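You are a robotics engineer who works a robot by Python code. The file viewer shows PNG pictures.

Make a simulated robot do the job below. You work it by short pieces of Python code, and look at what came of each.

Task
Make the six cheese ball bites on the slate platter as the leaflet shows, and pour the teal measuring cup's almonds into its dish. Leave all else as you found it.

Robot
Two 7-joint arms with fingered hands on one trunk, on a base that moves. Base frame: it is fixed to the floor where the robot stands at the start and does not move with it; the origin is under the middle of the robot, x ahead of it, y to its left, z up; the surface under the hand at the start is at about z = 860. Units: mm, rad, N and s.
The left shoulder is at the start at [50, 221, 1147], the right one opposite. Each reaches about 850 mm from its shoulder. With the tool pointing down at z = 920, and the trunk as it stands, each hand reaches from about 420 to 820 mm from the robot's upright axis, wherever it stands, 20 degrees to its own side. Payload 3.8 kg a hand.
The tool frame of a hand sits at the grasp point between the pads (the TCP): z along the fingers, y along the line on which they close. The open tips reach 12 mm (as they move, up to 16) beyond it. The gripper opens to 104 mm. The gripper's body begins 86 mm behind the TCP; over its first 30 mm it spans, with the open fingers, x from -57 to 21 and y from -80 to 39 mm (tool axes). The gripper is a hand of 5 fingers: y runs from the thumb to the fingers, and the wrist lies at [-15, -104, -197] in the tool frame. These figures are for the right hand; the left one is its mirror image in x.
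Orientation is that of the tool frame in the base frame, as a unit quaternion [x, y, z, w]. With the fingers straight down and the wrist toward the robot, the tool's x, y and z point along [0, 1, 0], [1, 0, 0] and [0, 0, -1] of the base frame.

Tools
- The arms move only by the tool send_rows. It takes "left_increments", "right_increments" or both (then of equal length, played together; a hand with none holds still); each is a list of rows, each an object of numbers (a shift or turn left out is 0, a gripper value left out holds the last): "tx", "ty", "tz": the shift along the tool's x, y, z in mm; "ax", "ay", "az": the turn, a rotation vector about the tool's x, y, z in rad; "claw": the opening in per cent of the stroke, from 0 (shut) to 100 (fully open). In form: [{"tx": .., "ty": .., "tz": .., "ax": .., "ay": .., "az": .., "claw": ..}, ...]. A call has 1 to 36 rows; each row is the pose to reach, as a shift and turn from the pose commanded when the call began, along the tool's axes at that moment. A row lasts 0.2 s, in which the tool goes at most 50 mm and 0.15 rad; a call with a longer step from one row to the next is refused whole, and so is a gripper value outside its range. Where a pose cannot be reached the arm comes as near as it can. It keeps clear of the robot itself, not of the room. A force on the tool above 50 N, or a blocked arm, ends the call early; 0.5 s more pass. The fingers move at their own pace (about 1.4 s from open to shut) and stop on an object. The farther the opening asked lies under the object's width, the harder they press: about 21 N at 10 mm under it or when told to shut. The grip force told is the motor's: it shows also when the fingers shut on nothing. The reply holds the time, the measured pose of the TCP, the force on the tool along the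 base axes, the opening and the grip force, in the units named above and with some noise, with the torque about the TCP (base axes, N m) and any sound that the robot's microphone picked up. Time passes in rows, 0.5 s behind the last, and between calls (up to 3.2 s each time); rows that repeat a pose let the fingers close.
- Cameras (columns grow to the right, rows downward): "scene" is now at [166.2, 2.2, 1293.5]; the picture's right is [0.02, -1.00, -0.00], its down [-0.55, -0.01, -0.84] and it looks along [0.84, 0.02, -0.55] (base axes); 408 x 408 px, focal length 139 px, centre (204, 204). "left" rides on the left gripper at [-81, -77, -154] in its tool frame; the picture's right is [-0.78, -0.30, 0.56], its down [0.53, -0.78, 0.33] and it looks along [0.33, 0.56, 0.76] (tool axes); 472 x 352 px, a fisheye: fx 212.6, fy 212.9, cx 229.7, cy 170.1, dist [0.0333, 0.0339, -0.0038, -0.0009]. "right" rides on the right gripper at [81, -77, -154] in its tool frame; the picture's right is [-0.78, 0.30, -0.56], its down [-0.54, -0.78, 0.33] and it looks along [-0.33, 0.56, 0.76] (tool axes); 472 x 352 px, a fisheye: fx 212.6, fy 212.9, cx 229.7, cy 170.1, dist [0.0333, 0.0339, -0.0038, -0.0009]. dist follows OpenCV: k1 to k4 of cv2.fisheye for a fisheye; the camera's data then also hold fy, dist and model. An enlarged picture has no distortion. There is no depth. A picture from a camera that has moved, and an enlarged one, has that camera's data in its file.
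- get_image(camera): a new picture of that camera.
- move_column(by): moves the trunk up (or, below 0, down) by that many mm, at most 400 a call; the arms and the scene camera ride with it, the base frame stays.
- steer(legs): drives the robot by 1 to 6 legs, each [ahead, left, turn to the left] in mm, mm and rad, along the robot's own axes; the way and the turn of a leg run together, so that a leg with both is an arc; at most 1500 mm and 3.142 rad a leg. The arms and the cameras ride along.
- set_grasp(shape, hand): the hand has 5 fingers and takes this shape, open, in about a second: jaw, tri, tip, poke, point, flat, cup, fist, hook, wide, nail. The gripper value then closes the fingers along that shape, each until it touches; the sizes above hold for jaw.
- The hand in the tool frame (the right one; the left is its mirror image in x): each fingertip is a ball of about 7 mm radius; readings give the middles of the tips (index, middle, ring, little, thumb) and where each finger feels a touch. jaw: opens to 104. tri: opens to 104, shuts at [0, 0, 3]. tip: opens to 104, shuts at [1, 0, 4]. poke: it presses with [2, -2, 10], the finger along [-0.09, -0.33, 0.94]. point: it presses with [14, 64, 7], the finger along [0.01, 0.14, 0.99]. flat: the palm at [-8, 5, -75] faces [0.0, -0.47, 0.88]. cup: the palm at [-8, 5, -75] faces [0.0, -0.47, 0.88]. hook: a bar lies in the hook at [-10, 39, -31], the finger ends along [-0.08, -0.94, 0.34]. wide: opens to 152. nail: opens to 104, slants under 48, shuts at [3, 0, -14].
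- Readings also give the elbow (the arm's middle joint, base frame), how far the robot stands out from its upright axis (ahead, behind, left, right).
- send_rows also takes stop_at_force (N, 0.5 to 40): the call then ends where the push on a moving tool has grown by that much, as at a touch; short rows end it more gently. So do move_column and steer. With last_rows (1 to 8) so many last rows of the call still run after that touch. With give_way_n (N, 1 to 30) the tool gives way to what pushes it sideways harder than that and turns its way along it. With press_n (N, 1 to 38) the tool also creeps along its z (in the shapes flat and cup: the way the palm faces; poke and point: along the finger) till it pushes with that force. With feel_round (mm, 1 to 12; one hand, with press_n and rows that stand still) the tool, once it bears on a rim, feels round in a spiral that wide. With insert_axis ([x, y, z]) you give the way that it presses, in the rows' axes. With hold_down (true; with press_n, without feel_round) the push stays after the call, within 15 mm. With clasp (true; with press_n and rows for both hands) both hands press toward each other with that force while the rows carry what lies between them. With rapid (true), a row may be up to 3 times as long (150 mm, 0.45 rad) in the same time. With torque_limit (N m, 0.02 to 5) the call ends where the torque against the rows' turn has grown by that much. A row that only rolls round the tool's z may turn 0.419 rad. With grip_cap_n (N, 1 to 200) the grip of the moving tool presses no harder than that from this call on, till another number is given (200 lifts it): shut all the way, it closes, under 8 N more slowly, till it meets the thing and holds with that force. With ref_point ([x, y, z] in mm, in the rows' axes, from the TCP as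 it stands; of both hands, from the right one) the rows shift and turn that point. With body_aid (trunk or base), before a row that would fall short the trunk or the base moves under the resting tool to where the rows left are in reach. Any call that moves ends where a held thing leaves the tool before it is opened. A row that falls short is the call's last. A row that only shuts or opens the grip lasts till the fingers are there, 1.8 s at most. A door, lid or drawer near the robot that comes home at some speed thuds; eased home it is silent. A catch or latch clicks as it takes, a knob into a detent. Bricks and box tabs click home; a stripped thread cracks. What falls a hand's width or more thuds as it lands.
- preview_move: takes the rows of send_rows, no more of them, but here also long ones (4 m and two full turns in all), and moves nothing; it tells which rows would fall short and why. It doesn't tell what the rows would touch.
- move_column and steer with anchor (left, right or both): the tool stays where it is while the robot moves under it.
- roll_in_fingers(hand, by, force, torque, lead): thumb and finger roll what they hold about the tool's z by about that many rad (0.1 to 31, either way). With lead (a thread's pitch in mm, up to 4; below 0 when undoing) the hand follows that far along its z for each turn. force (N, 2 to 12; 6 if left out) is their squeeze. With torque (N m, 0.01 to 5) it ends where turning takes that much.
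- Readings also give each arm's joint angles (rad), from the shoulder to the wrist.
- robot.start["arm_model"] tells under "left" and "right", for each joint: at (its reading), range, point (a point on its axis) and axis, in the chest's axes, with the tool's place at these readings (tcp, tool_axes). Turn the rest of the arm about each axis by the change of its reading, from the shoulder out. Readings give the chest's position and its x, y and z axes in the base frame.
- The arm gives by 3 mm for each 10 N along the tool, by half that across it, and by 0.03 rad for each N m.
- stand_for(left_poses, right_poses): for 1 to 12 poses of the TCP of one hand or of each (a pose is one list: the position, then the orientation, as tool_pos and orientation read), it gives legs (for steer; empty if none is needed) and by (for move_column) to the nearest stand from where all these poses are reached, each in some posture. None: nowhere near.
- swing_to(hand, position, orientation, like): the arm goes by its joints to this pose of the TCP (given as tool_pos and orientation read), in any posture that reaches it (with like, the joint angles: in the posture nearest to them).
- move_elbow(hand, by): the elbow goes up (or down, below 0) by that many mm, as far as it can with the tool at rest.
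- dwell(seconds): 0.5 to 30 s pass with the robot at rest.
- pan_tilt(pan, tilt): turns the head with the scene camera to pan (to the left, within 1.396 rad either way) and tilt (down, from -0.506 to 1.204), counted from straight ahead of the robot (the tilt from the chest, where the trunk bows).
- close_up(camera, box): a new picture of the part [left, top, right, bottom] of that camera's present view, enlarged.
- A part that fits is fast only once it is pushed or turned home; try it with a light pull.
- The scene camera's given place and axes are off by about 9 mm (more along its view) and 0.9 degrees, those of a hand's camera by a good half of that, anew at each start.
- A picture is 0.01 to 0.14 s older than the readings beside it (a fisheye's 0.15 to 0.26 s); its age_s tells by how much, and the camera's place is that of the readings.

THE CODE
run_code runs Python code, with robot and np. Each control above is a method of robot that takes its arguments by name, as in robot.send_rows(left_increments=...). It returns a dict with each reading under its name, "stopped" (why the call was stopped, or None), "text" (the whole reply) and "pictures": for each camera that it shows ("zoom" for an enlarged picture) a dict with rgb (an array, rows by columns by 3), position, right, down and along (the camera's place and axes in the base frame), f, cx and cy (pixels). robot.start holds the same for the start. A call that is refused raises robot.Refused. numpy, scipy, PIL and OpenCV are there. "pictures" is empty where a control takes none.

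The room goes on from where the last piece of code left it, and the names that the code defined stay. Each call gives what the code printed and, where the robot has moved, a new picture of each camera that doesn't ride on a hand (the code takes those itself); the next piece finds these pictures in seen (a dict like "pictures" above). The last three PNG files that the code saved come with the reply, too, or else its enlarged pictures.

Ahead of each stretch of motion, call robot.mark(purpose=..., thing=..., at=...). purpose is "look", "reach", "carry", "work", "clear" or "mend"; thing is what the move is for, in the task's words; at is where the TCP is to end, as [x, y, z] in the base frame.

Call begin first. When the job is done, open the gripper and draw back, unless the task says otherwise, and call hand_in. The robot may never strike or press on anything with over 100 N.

Request:
begin()

```text
The code runs in /workdir/runs/start0.
time_s: 0.0
left_tool_pos: [485.0, 247.5, 1068.3]
left_orientation: [0.707, 0.707, 0.0, 0.0]
left_wrist_force: [-0.4, 0.7, 0.3]
left_torque: [0.01, 0.03, 0.02]
left_width: 103.9
left_grip_force: 0.0
left_shape: jaw
left_fingertips: [[-5.8, 58.1, 2.9], [10.8, 58.8, 4.3], [28.4, 59.6, -0.3], [42.8, 57.0, -18.0], [0.1, -59.4, 2.4]]
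left_joint angles: [0.929, 0.686, -0.195, 2.133, 0.789, -2.007, 0.539]
left_elbow: [235.1, 400.3, 1005.5]
right_tool_pos: [531.9, -265.7, 1044.3]
right_orientation: [0.707, 0.708, -0.001, 0.0]
right_wrist_force: [-0.6, -0.1, 0.4]
right_torque: [0.02, -0.02, 0.0]
right_width: 103.9
right_grip_force: 0.0
right_shape: jaw
right_fingertips: [[5.7, 57.7, 2.7], [-10.1, 59.9, 4.5], [-28.3, 58.9, -0.3], [-42.8, 56.8, -19.3], [0.5, -59.0, 2.1]]
right_joint angles: [1.206, 1.058, -0.686, 1.972, -2.079, 1.573, -2.464]
right_elbow: [202.0, -466.5, 1088.1]
trunk travel left (down, up): [-225.0, 231.0]
robot x, y, heading: [1.0, 1.7, 0.002]
stands out: [607.0, 323.0, 479.0, 545.0]
chest position: [11.6, 0.7, 1152.7]
chest axes: [[0.99, 0.0, -0.1411], [0.0, 1.0, 0.0], [0.1411, 0.0, 0.99]]
head pan, tilt: [0.021, 0.44]
at 0 s; pictures: scene
```

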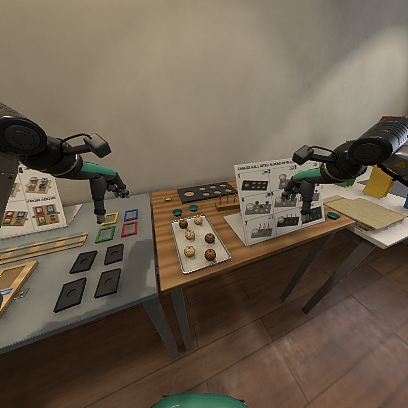

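```python
from PIL import Image
import cv2
def save(p,name,scale=1):
    im=Image.fromarray(p['rgb'].astype(np.uint8))
    if scale!=1: im=im.resize((int(im.width*scale),int(im.height*scale)),Image.LANCZOS)
    im.save(name)
def info(p): return {k:(np.round(v,4).tolist() if k!='rgb' and not isinstance(v,str) else (v.shape if k=='rgb' else v)) for k,v in p.items()}
print(robot.start.keys())
print(info(robot.start['pictures']['scene']))
Z={}
for n,b in dict(leaf=[230,155,330,255],tab=[145,175,255,285]).items():
    r=robot.close_up(camera='scene',box=b)
    Z[n]=r['pictures']['zoom']; print(info(Z[n])); save(Z[n],n+'.png')
print(robot.start['arm_model'])
```

```text
dict_keys(['stopped', 'text', 'time_s', 'left_tool_pos', 'left_orientation', 'left_wrist_force', 'left_torque', 'left_width', 'left_grip_force', 'left_shape', 'left_fingertips', 'left_joint angles', 'left_elbow', 'right_tool_pos', 'right_orientation', 'right_wrist_force', 'right_torque', 'right_width', 'right_grip_force', 'right_shape', 'right_fingertips', 'right_joint angles', 'right_elbow', 'trunk travel left (down, up)', 'robot x, y, heading', 'stands out', 'chest position', 'chest axes', 'head pan, tilt', 'pictures', 'arm_model'])
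{'position': [166.2, 2.2, 1293.5], 'right': [0.0214, -0.9998, -0.0031], 'down': [-0.5491, -0.0092, -0.8357], 'along': [0.8355, 0.0196, -0.5492], 'f': 139.3, 'cx': 204.0, 'cy': 204.0, 'age_s': 0.044, 'rgb': (408, 408, 3)}
{'position': [166.2, 2.2, 1293.5], 'right': [0.0214, -0.9998, -0.0031], 'down': [-0.5491, -0.0092, -0.8357], 'along': [0.8355, 0.0196, -0.5492], 'f': 568.5, 'cx': -106.1, 'cy': 199.9, 'age_s': 0.044, 'rgb': (408, 408, 3)}
{'position': [166.2, 2.2, 1293.5], 'right': [0.0214, -0.9998, -0.0031], 'down': [-0.5491, -0.0092, -0.8357], 'along': [0.8355, 0.0196, -0.5492], 'f': 516.8, 'cx': 218.8, 'cy': 107.6, 'age_s': 0.044, 'rgb': (408, 408, 3)}
{'left': {'at': [0.92904, 0.68609, -0.196, 2.13279, 0.78802, -2.00713, 0.53913], 'range': [[-1.15192, 2.96706], [-0.40143, 2.56563], [-2.56563, 2.56563], [0.03491, 2.51327], [-2.86234, 2.86234], [-2.00713, 2.00713], [-3.00197, 3.00197]], 'point': [[39.7, 152.1, 0.2], [39.7, 221.1, 0.2], [94.0, 276.6, -40.3], [241.0, 401.7, -113.9], [293.5, 366.3, -25.2], [349.3, 262.6, 164.2], [388.2, 262.6, 125.4]], 'axis': [[0.0, -1.0, 0.0], [0.5984, 0.0, 0.8012], [-0.6199, -0.6335, 0.463], [0.3813, -0.7589, -0.5278], [-0.2499, 0.4651, -0.8493], [-0.362, -0.8584, -0.3635], [-0.7083, -0.0002, 0.7059]], 'slides': [False, False, False, False, False, False, False], 'tcp': [480.5, 247.6, -16.3], 'tool_axes': [[-0.0004, 1.0, -0.0001], [0.99, 0.0004, 0.1409], [0.1409, 0.0, -0.99]]}, 'right': {'at': [1.20602, 1.05784, -0.68574, 1.97222, -2.07904, 1.57184, -2.46475], 'range': [[-1.15192, 2.96706], [-0.40143, 2.56563], [-2.56563, 2.56563], [0.03491, 2.51327], [-2.86234, 2.86234], [-2.00713, 2.00713], [-3.00197, 3.00197]], 'point': [[39.7, -152.1, 0.2], [39.7, -221.1, 0.2], [79.8, -297.4, -15.1], [197.0, -466.3, -35.3], [276.3, -420.7, 24.0], [398.8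, -281.0, 147.3], [437.8, -281.0, 108.5]], 'axis': [[0.0, -1.0, 0.0], [-0.3566, 0.0, -0.9343], [0.4585, -0.8713, -0.175], [-0.4042, -0.3798, 0.8321], [0.5494, 0.6265, 0.5528], [-0.4422, 0.7794, -0.4439], [0.7084, -0.0001, -0.7058]], 'slides': [False, False, False, False, False, False, False], 'tcp': [530.0, -266.0, -33.2], 'tool_axes': [[-0.0001, 1.0, -0.0002], [0.99, 0.0001, 0.141], [0.141, -0.0002, -0.99]]}}
at 0 s; pictures: leaf.png, tab.png
```

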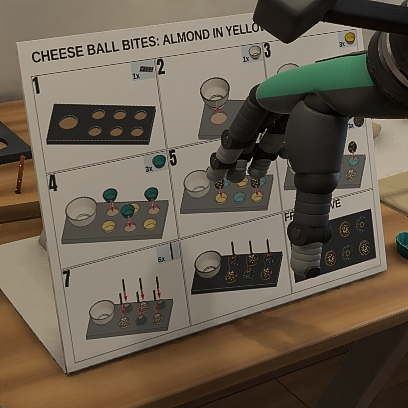

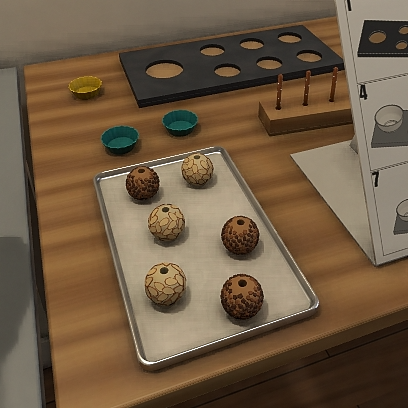

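```python
for c in ['left','right']:
    r=robot.get_image(camera=c); p=r['pictures'][c]; print(info(p)); save(p,c+'.png',2); Z[c]=p
save(robot.start['pictures']['scene'],'scene.png',3)
```

```text
{'position': [408.2, 166.5, 1220.8], 'right': [-0.2942, -0.777, -0.5564], 'down': [-0.7775, 0.5332, -0.3336], 'along': [0.5559, 0.3344, -0.761], 'f': 212.6, 'cx': 229.7, 'cy': 170.1, 'fy': 212.9, 'dist': [0.0333, 0.0339, -0.0038, -0.0009], 'model': 'fisheye', 'age_s': 0.214, 'rgb': (352, 472, 3)}
{'position': [455.3, -186.3, 1198.6], 'right': [0.2957, -0.7765, 0.5565], 'down': [-0.7759, -0.5351, -0.3342], 'along': [0.5573, -0.3329, -0.7607], 'f': 212.6, 'cx': 229.7, 'cy': 170.1, 'fy': 212.9, 'dist': [0.0333, 0.0339, -0.0038, -0.0009], 'model': 'fisheye', 'age_s': 0.223, 'rgb': (352, 472, 3)}
at 0 s; pictures: left.png, right.png, scene.png
```

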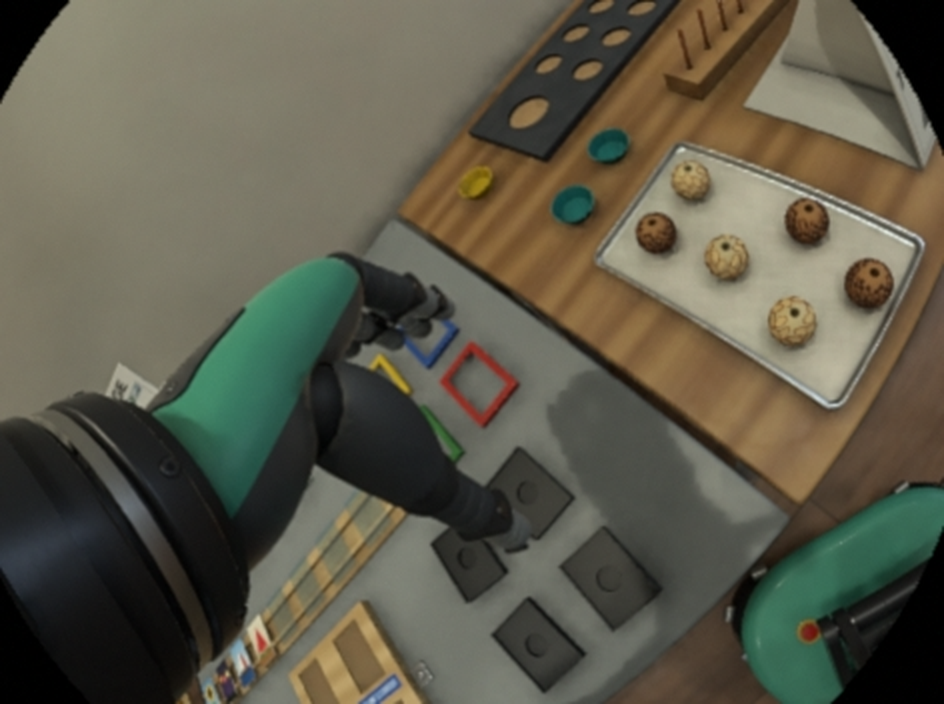

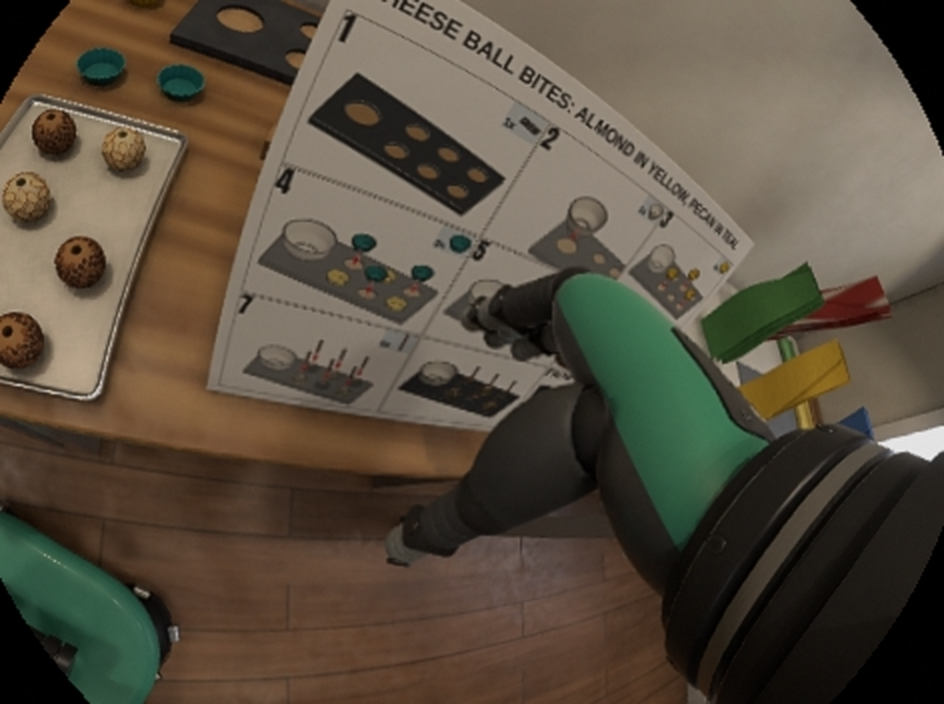

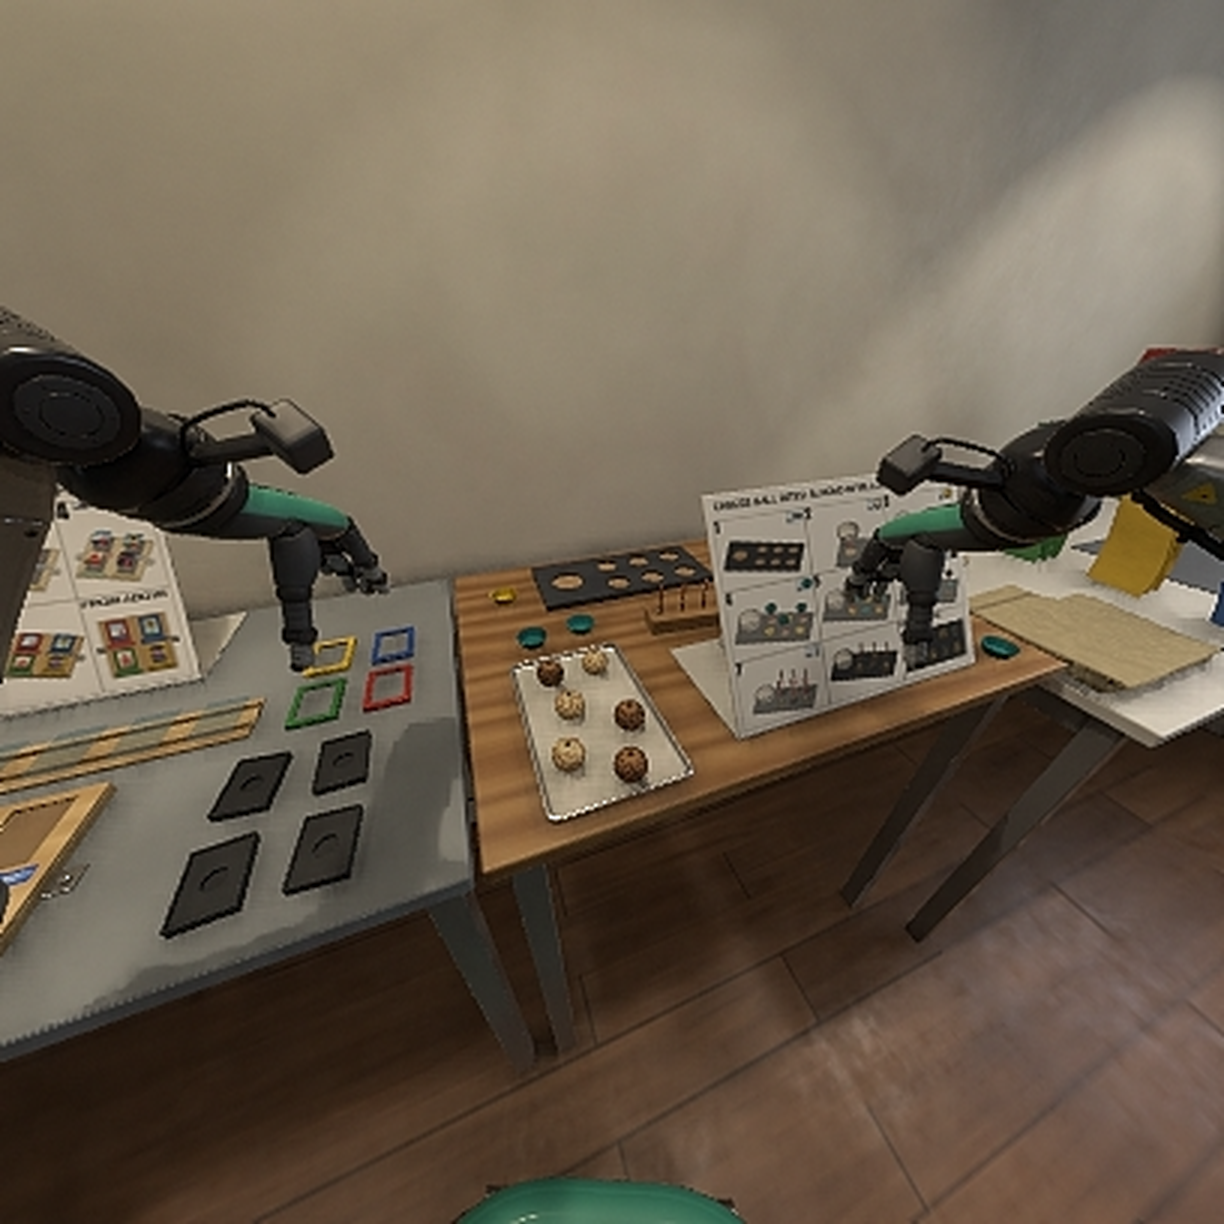

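```python
def zoom(cam,b,name=None,scale=2):
    r=robot.close_up(camera=cam,box=[int(round(x)) for x in b]); p=r['pictures']['zoom']
    if name: save(p,name+'.png',scale); Z[name]=p
    return p
zoom('right',[100,0,270,210],'a');zoom('right',[230,40,390,210],'b');zoom('scene',[270,158,338,226],'c',2.5)
```

```text
at 0 s; pictures: a.png, b.png, c.png
```

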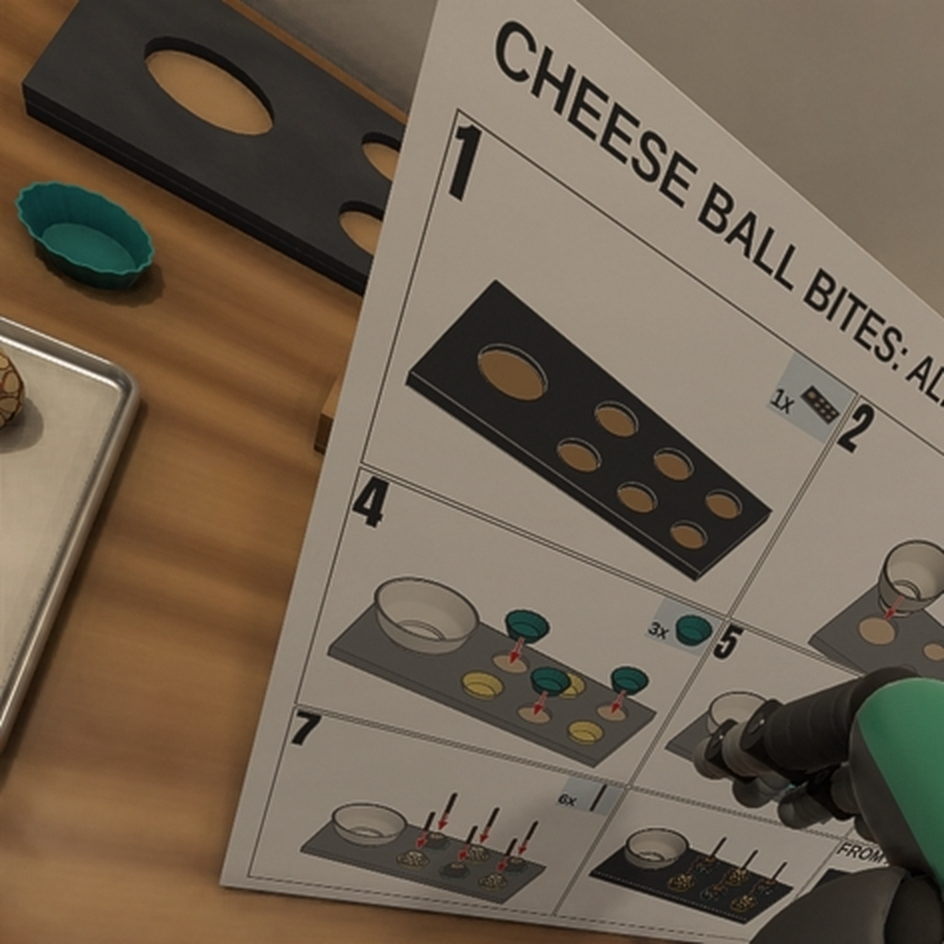

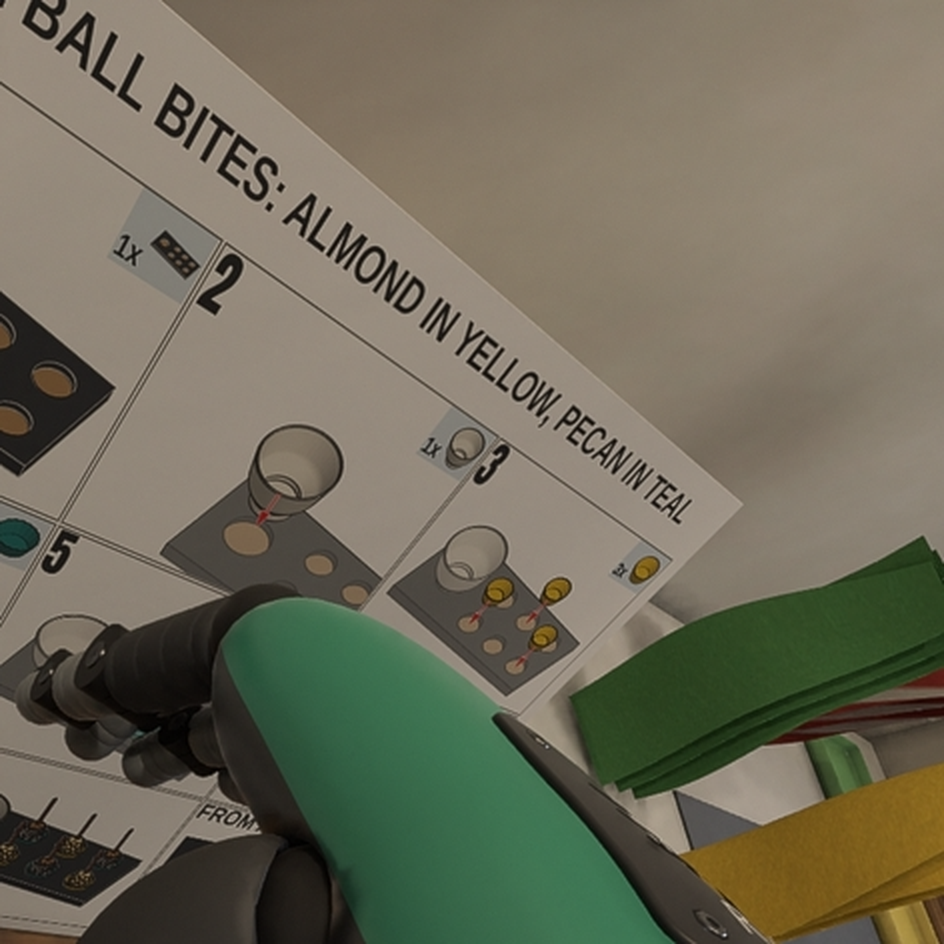

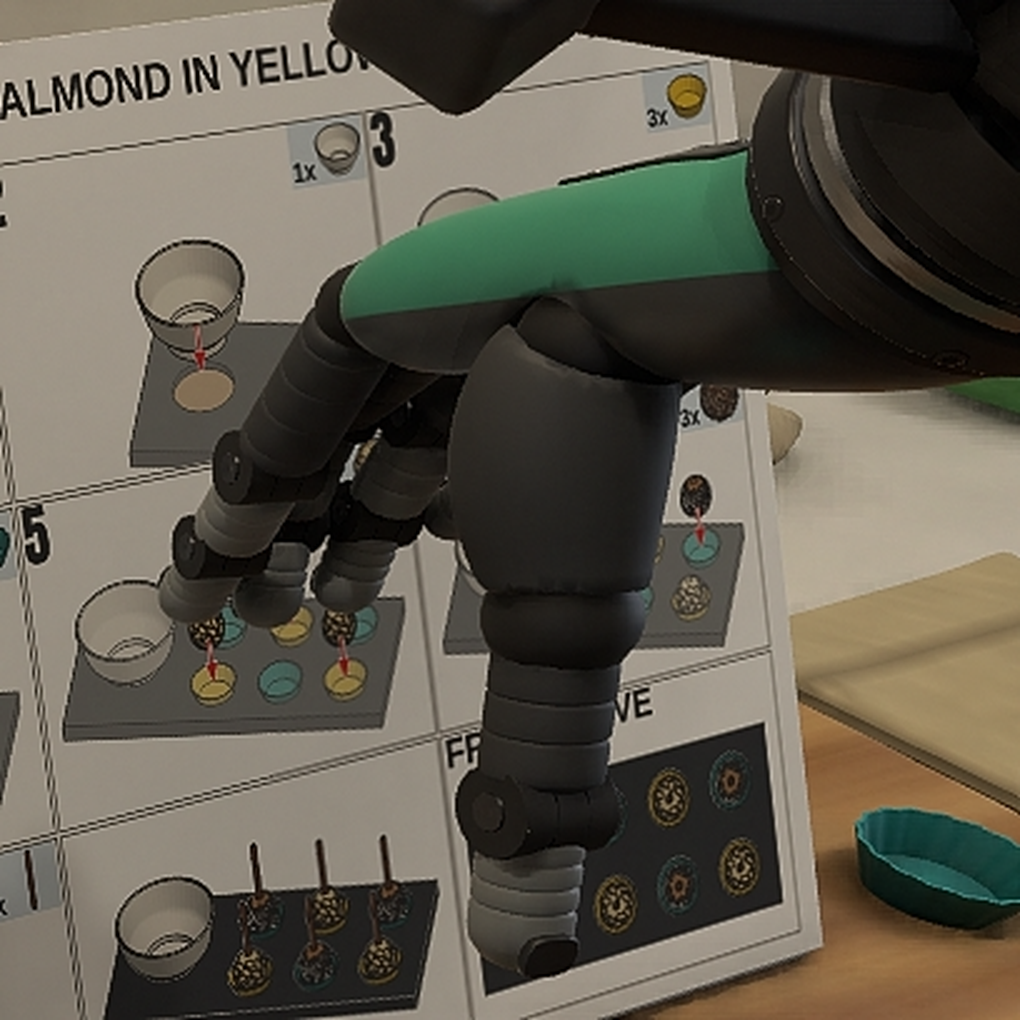

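```python
from scipy.spatial.transform import Rotation as Rot, Slerp
np.set_printoptions(precision=1,suppress=True,linewidth=160)
def ray(p,u,v):
    x=(u-p['cx'])/p['f']; y=(v-p['cy'])/p.get('fy',p['f'])
    if p.get('model')=='fisheye':
        rd=np.hypot(x,y); k=p['dist']; th=rd
        for _ in range(30):
            th=th-(th*(1+k[0]*th**2+k[1]*th**4+k[2]*th**6+k[3]*th**8)-rd)/(1+3*k[0]*th**2+5*k[1]*th**4+7*k[2]*th**6+9*k[3]*th**8)
        d=np.array([x/rd*np.sin(th),y/rd*np.sin(th),np.cos(th)])
    else: d=np.array([x,y,1.])
    w=d[0]*np.array(p['right'])+d[1]*np.array(p['down'])+d[2]*np.array(p['along'])
    return np.array(p['position'],float),w/np.linalg.norm(w)
def onz(p,u,v,z,s=1):
    o,d=ray(p,u/s,v/s); return o+d*(z-o[2])/d[2]
def proj(p,X):
    d=np.array(X,float)-np.array(p['position']); c=np.stack([d@np.array(p['right']),d@np.array(p['down']),d@np.array(p['along'])],-1)
    if p.get('model')=='fisheye':
        r=np.hypot(c[...,0],c[...,1]); th=np.arctan2(r,c[...,2]); k=p['dist']
        rd=th*(1+k[0]*th**2+k[1]*th**4+k[2]*th**6+k[3]*th**8)
        return np.stack([p['cx']+p['f']*rd*c[...,0]/r,p['cy']+p['fy']*rd*c[...,1]/r],-1)
    return np.stack([p['cx']+p['f']*c[...,0]/c[...,2],p['cy']+p.get('fy',p['f'])*c[...,1]/c[...,2]],-1)
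def tri(*obs):
    A=np.zeros((3,3));b=np.zeros(3);R=[]
    for ob in obs:
        p,u,v=ob[:3]; s=ob[3] if len(ob)>3 else 1
        o,d=ray(p,u/s,v/s); M=np.eye(3)-np.outer(d,d); A+=M;b+=M@o;R.append((M,o))
    X=np.linalg.solve(A,b); return X,[round(float(np.linalg.norm(M@(X-o))),1) for M,o in R]
S0=robot.start['pictures']['scene']; T=Z['tab'];L=Z['left'];Rr=Z['right']
print('ball holes')
for n,a,b,c in [('P1',(143,170),(654,222),(48,117)),('A1',(197,156),(692,167),(120,134)),('A2',(166,208),(727,246),(17,183)),('P2',(240,221),(810,208),(73,249)),('A3',(164,270),(796,312),None),('P3',(242,283),(873,270),(8,331))]:
    ob=[(T,*a),(L,*b,2)]+([(Rr,*c,2)] if c else [])
    print(n,tri(*ob))
print('platter big',tri((T,164,69),(L,530,112,2),(Rr,240,20,2)))
print('teal',tri((T,120,137),(L,573,203,2),(Rr,101,64,2)),tri((T,180,121),(L,608,145,2),(Rr,181,80,2)))
print('leaflet corners',tri((Z['leaf'],66,374),(Rr,208,388,2)), tri((Z['c'],732,62,2.5),(Z['b'],742,503,2)))
for n,uv in dict(tFL=(483,875),tBL=(455,577),tFR=(1066,664),lfR=(975,662),lfL=(740,738),lfbase=(671,650),teal3=(1000,650),yel=(503,599),rack=(650,635),plFL=(546,611),plBL=(533,571)).items(): print(n,onz(S0,*uv,860,3))
print(onz(Z['leaf'],17,43,1080))
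```

```text
ball holes
P1 (array([625.1,  96.3, 902.6]), [5.1, 3.1, 3.7])
A1 (array([650.2,  34.7, 904.3]), [5.4, 3.0, 3.7])
A2 (array([565.4,  62.6, 901.9]), [5.5, 3.9, 4.2])
P2 (array([551.1, -14.6, 900.6]), [4.3, 3.7, 3.0])
A3 (array([486.7,  57.3, 906.5]), [5.6, 5.6])
P3 (array([480.1, -16.7, 895.8]), [6.0, 6.1, 2.9])
platter big (array([906.6, 105.1, 877.1]), [5.9, 2.4, 3.7])
teal (array([722.3, 142.1, 877.1]), [6.5, 3.8, 3.7]) (array([764.9,  67.3, 875.6]), [4.0, 2.3, 2.7])
leaflet corners (array([ 532.7, -153.1,  855.2]), [0.2, 0.2]) (array([ 709.2, -409.9, 1139.1]), [12.6, 12.6])
tFL [361.3 132.3 860. ]
tBL [958.3 361.3 860. ]
tFR [ 688.1 -702.8  860. ]
lfR [ 690.5 -563.   860. ]
lfL [ 531.8 -154.2  860. ]
lfbase [712.6 -82.6 860. ]
teal3 [ 722.1 -625.5  860. ]
yel [869.1 235.1 860. ]
rack [753.9 -50.1 860. ]
plFL [827. 143. 860.]
plBL [988.7 196.8 860. ]
[ 829.4 -127.8 1080. ]
at 0 s; pictures: none, as the robot has not moved
```

```python
def show(r,keys=None):
    for k,v in r.items():
        if k in('text','pictures','arm_model'): continue
        if keys is None or any(s in k for s in keys) or k=='stopped': print(k,':',v)
robot.mark(purpose='look',thing='the things behind the leaflet',at=[500,-266,1275])
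r=robot.move_column(by=230); show(r); R=r
for c in ['scene','right']:
    p=robot.get_image(camera=c)['pictures'][c]; save(p,c+'.png',3 if c=='scene' else 2); Z[c+'1']=p; print(info(p))
```

```text
stopped : None
time_s : 3.4
left_tool_pos : [485.7, 247.4, 1296.9]
left_orientation : [0.707, 0.707, -0.001, -0.002]
left_wrist_force : [-0.2, 0.4, 0.0]
left_torque : [0.04, 0.0, 0.0]
left_width : 103.9
left_grip_force : 0.1
left_shape : jaw
left_fingertips : [[-5.8, 58.1, 2.9], [10.8, 58.8, 4.3], [28.4, 59.6, -0.3], [42.8, 57.0, -18.0], [0.1, -59.4, 2.4]]
left_joint angles : [0.846, 0.663, -0.276, 1.988, 0.742, -1.918, 0.494]
left_elbow : [206.6, 394.0, 1248.4]
right_tool_pos : [531.1, -266.3, 1273.4]
right_orientation : [0.706, 0.708, -0.001, -0.001]
right_wrist_force : [-0.5, -0.5, 0.2]
right_torque : [0.01, -0.03, -0.01]
right_width : 103.9
right_grip_force : 0.1
right_shape : jaw
right_fingertips : [[5.7, 57.7, 2.7], [-10.1, 59.9, 4.5], [-28.3, 58.9, -0.3], [-42.8, 56.8, -19.3], [0.5, -59.0, 2.1]]
right_joint angles : [1.225, 1.012, -0.892, 1.81, -2.072, 1.475, -2.494]
right_elbow : [177.1, -455.9, 1344.2]
trunk travel left (down, up) : [-455.0, 1.0]
robot x, y, heading : [1.0, 1.7, 0.002]
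stands out : [608.0, 323.0, 472.0, 534.0]
chest position : [-29.8, -0.3, 1382.0]
chest axes : [[1.0, 0.0, -0.0005], [0.0, 1.0, 0.0], [0.0005, 0.0, 1.0]]
head pan, tilt : [0.021, 0.44]
{'position': [104.3, 2.2, 1545.6], 'right': [0.0216, -0.9998, 0.0], 'down': [-0.4262, -0.0092, -0.9046], 'along': [0.9044, 0.0196, -0.4263], 'f': 139.3, 'cx': 204.0, 'cy': 204.0, 'age_s': 0.041, 'rgb': (408, 408, 3)}
{'position': [456.1, -185.4, 1427.8], 'right': [0.2994, -0.7761, 0.5551], 'down': [-0.7773, -0.5358, -0.3298], 'along': [0.5532, -0.3327, -0.7636], 'f': 212.6, 'cx': 229.7, 'cy': 170.1, 'fy': 212.9, 'dist': [0.0333, 0.0339, -0.0038, -0.0009], 'model': 'fisheye', 'age_s': 0.219, 'rgb': (352, 472, 3)}
at 3 s; pictures: scene, scene.png, right.png
```

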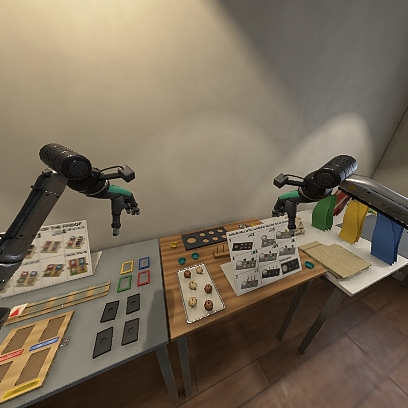

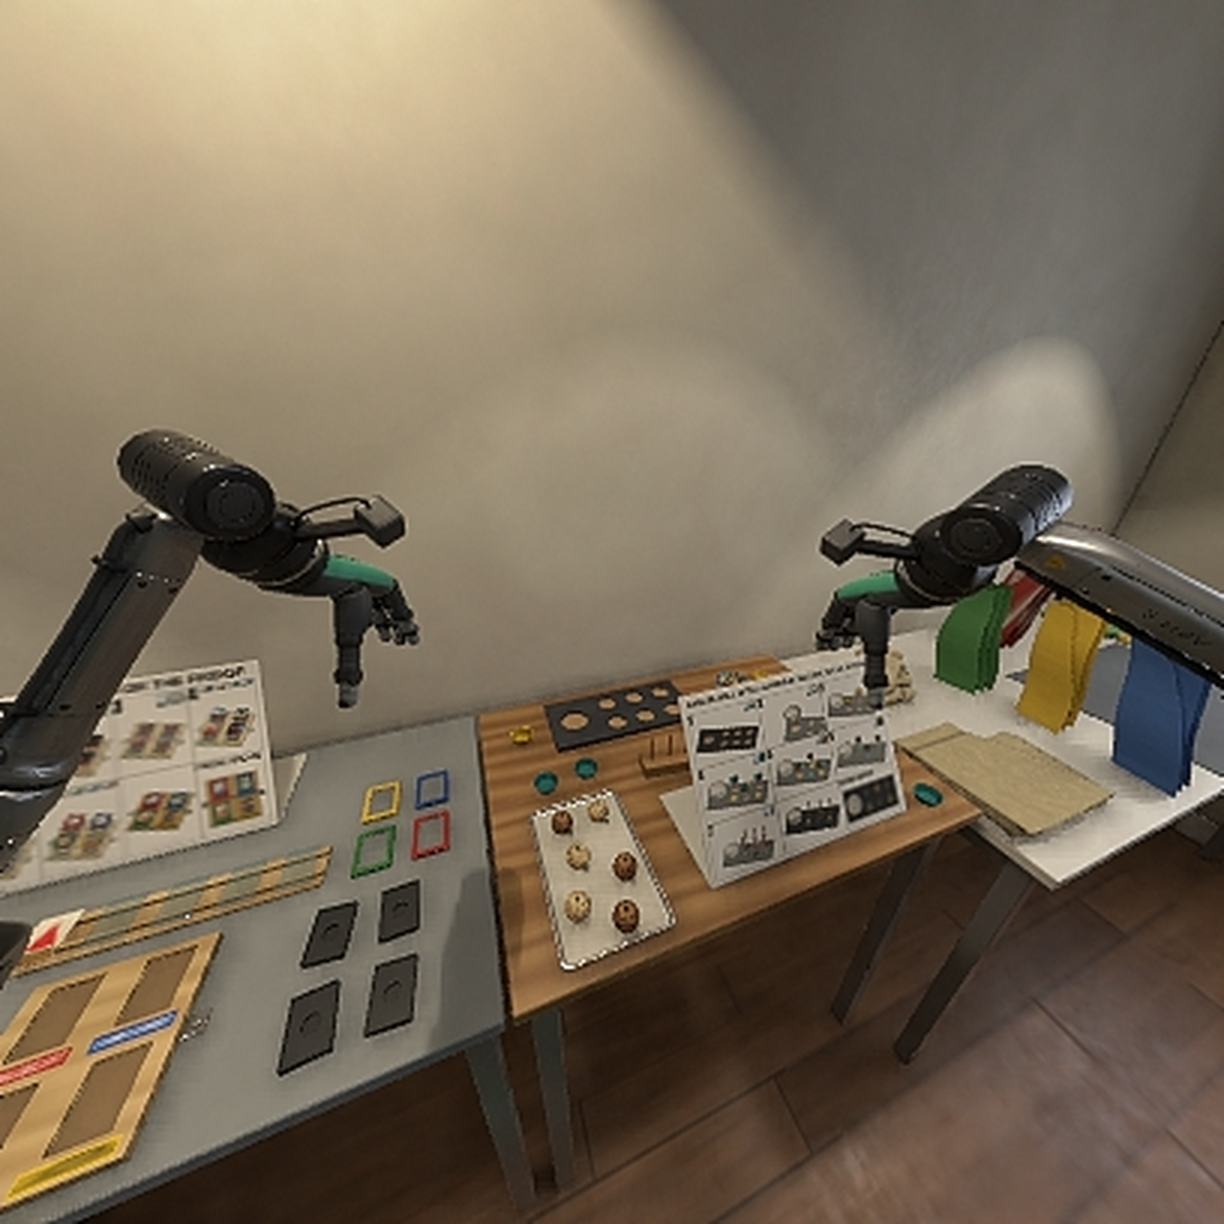

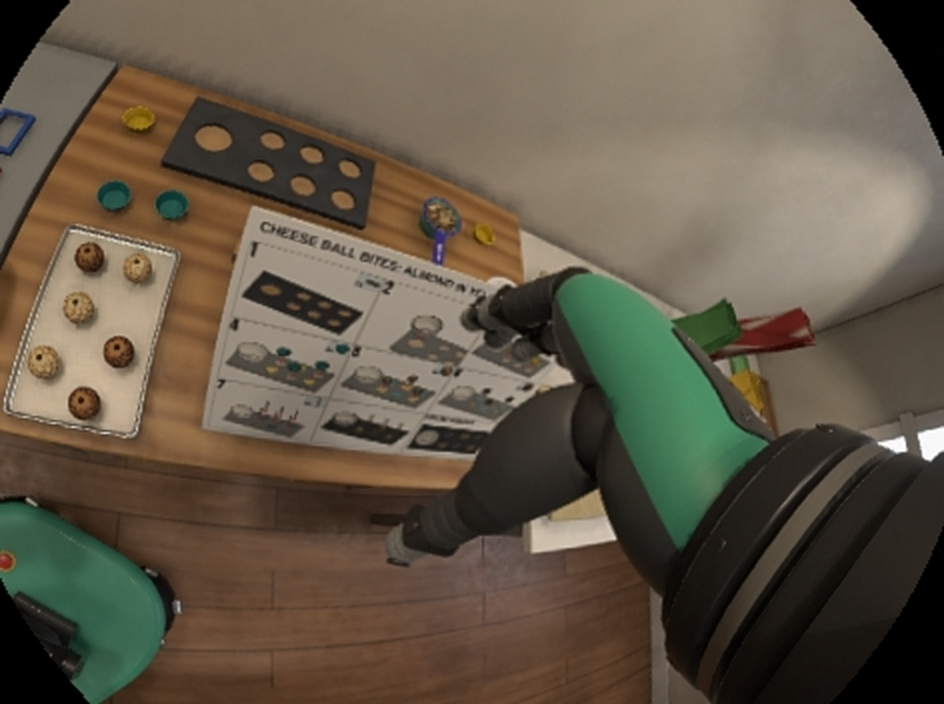

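```python
zoom('scene',[225,212,305,296],'a',2.5);zoom('right',[170,80,270,170],'b');zoom('scene',[270,245,305,280],'c',2)
```

```text
at 3 s; pictures: a.png, b.png, c.png
```

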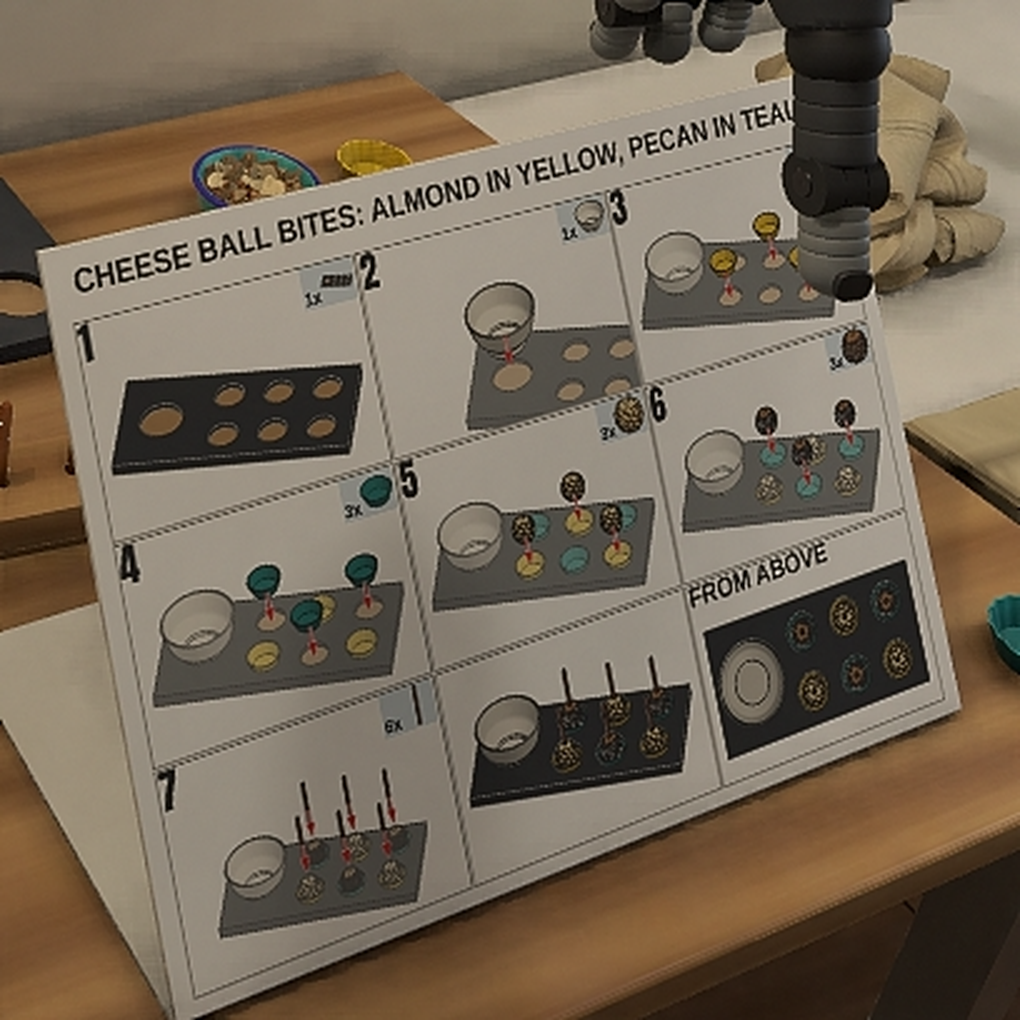

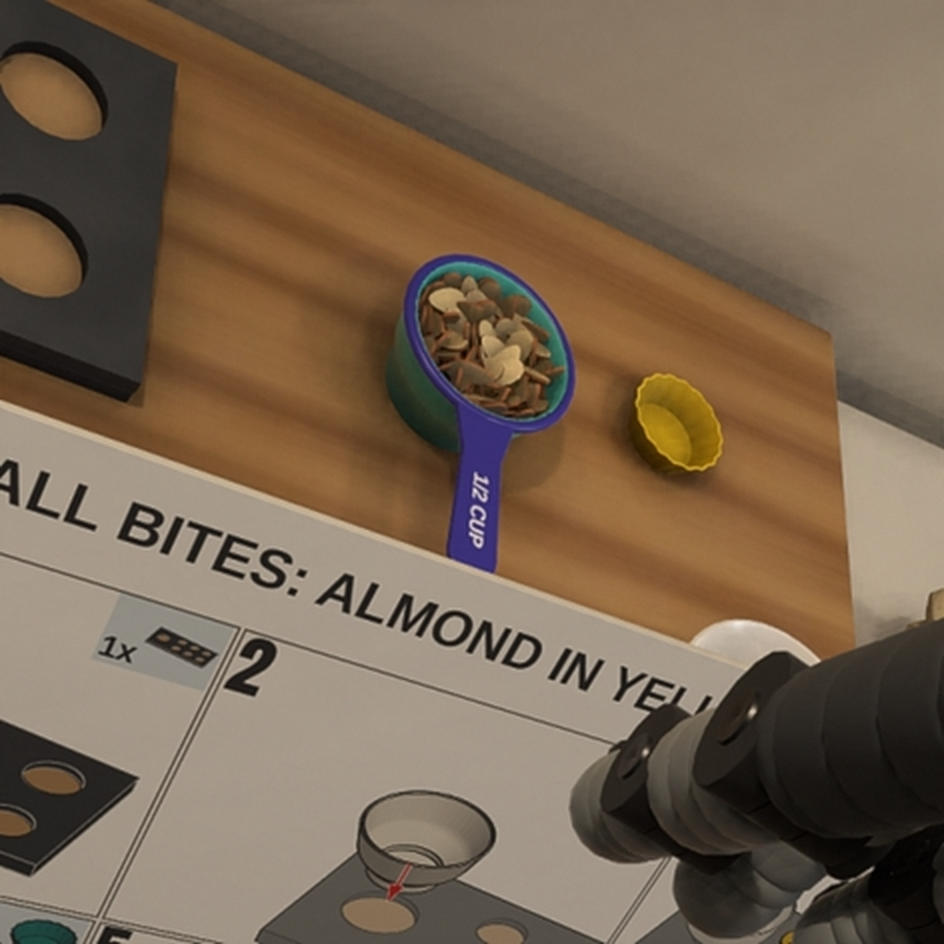

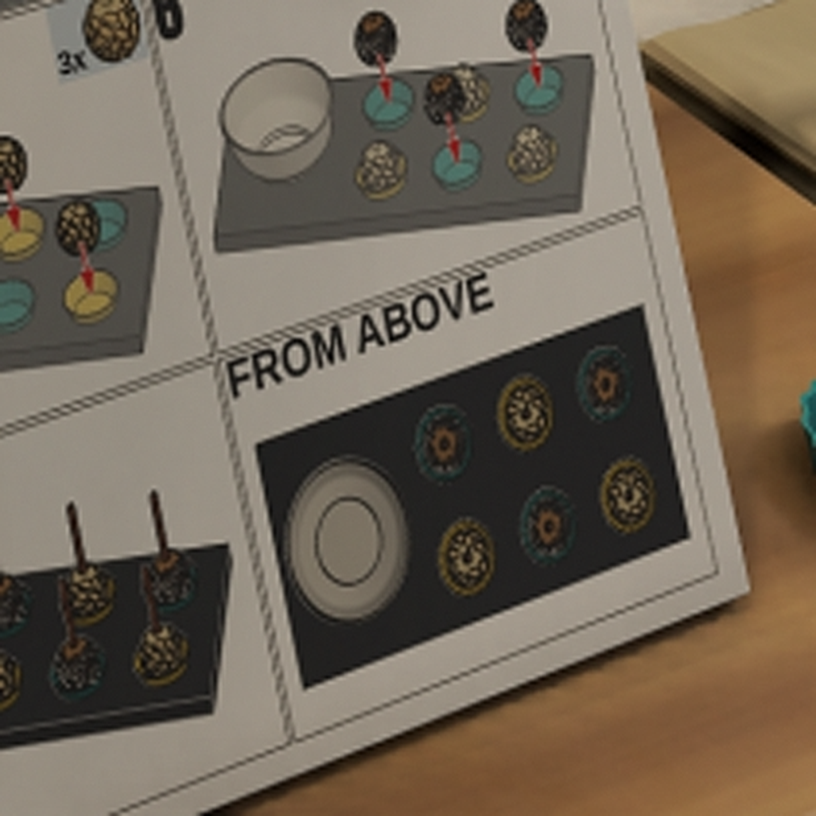

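```python
S1=Z['scene1'];R1=Z['right1'];A=Z['a'];B=Z['b']
FL=tri((S0,483,875,3),(S1,511,1021,3),(L,800,500,2));BL=tri((S0,455,577,3),(S1,479,714,3),(L,398,213,2),(R1,120,66,2));print(FL,BL)
print('FR',tri((S0,1066,664,3),(S1,982,813,3)), onz(S1,982,813,860,3),'BR',tri((A,400,72,2.5),(B,831,333,2)),onz(B,831,333,860,2),onz(A,400,72,860,2.5))
print(onz(S1,511,1021,860,3),onz(S1,479,714,860,3),onz(R1,120,66,860,2))
th=np.radians(21); U=np.array([np.cos(th),np.sin(th),0]);V=np.array([-np.sin(th),np.cos(th),0]);O=np.array([361,132,0.])
def tf(X): d=np.array(X)-O; return np.array([d@U,d@V,d[2]])
def ft(u,v,z): return O+u*U+v*V+np.array([0,0,z])
x,e=tri((Z['leaf'],17,43),(A,38,251,2.5),(R1,252,207,2));print('leaf top left',x,tf(x),e)
print('leaf top right',[tf(onz(Z['c'],0,0,900,2))][0:0])
print('mcup',tf(tri((A,256,178,2.5),(B,490,342,2))[0]),tri((A,256,178,2.5),(B,490,342,2))[1])
print('yellow2',tf(onz(B,678,422,878,2)),'dish rim far',tf(onz(B,745,620,900,2)))
for n,uv in dict(FL=(162,164),BL=(199,97),BR=(376,160),FR=(365,222),big=(213,138),b1=(273,141),b2=(312,155),b3=(349,168),f1=(261,171),f2=(303,185),f3=(343,200),yel=(138,118),t1=(114,195),t2=(171,203)).items(): print(n,tf(onz(R1,*uv,875,2)))
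print('teal3',tf(onz(S1,928,793,875,3)))
for z in (200,250,300,350): print('base',z,onz(S0,600,1180,z,3),onz(S0,470,1210,z,3))
print('estop',tri((L,809,631,2),(R1,6,561,2)))
print('bump',tri((Rr,175,633,2),(R1,178,606,2)))
print('legs',[tf(onz(S1,u,v,0,3)) for u,v in [(565,1190),(840,1020),(525,1205),(903,1062)]])
```

```text
(array([367.2, 128.4, 852.8]), [6.7, 10.8, 17.1]) (array([927.4, 346.3, 872.1]), [4.6, 4.6, 6.8, 2.1])
FR (array([ 659.9, -667.7,  881.8]), [1.8, 1.8]) [ 676.2 -690.3  860. ] BR (array([1219.9, -447.3,  886.7]), [5.1, 5.1]) [1264.  -457.6  860. ] [1258.2 -467.5  860. ]
[356.3 134.  860. ] [945.  357.7 860. ] [937.3 355.1 860. ]
leaf top left [ 664.1  -96.3 1130.1] [ 201.1 -321.8 1130.1] [3.1, 3.2, 3.3]
leaf top right []
mcup [ 467.9 -632.4  920.2] [2.2, 2.2]
yellow2 [ 513.2 -757.7  878. ] dish rim far [ 402. -774.  900.]
FL [ 420.  -164.4  875. ]
BL [ 585.2 -163.7  875. ]
BR [ 589.3 -507.6  875. ]
FR [ 434.2 -506.   875. ]
big [ 502.4 -219.7  875. ]
b1 [ 540.4 -315.5  875. ]
b2 [ 540.2 -388.3  875. ]
b3 [ 542.1 -459.4  875. ]
f1 [ 466.2 -314.5  875. ]
f2 [ 466.5 -387.9  875. ]
f3 [ 464.2 -460.8  875. ]
yel [495.8 -91.3 875. ]
t1 [ 343.1 -119.8  875. ]
t2 [ 356.3 -202.9  875. ]
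teal3 [  59.7 -812.   875. ]
base 200 [223.7  25.4 200. ] [192.8 219.2 200. ]
base 250 [221.   24.4 250. ] [191.6 209.3 250. ]
base 300 [218.4  23.3 300. ] [190.4 199.4 300. ]
base 350 [215.8  22.2 350. ] [189.2 189.5 350. ]
estop (array([106.9, 130.4, 312. ]), [1.9, 1.9])
bump (array([ 175.8, -267.5,  182.4]), [1.4, 1.4])
legs [array([ 22. , -29.7,   0. ]), array([  38.6, -830.1,    0. ]), array([32.4, 56.4,  0. ]), array([ -83.2, -918.7,    0. ])]
at 3 s; pictures: none, as the robot has not moved
```

```python
def leg_to(r,u,v,head=None):
    x,y,h=r['robot x, y, heading']; head=th if head is None else head
    d=ft(u,v,0)[:2]-np.array([x,y]); dh=head-h; a=h+dh/2
    k=1 if abs(dh)<1e-4 else (dh/2)/np.sin(dh/2)
    return [float(k*(d[0]*np.cos(a)+d[1]*np.sin(a))),float(k*(-d[0]*np.sin(a)+d[1]*np.cos(a))),float(dh)]
robot.mark(purpose='reach',thing='dish',at=ft(260,-720,1273).tolist())
robot.pan_tilt(pan=0,tilt=1.0)
lg=leg_to(R,-275,-450);print(lg)
R=robot.steer(legs=[lg]); show(R,['pos','robot x','stands','force'])
print(tf([*R['robot x, y, heading'][:2],0]))
for c in ['scene','left','right']:
    p=robot.get_image(camera=c)['pictures'][c]; save(p,c+'.png',3 if c=='scene' else 2); Z[c+'2']=p
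```

```text
[189.9476675984769, -432.6466057977938, 0.3645191429188092]
stopped : None
left_tool_pos : [627.1, 25.7, 1298.0]
left_wrist_force : [-0.5, 0.6, 0.0]
left_grip_force : 0.0
right_tool_pos : [857.5, -437.6, 1274.4]
right_wrist_force : [-0.9, 0.2, -0.4]
right_grip_force : 0.1
robot x, y, heading : [262.6, -377.0, 0.371]
stands out : [608.0, 357.0, 470.0, 535.0]
chest position : [236.6, -392.2, 1382.7]
[-274.3 -439.9    0. ]
at 8 s; pictures: scene, scene.png, left.png, right.png
```

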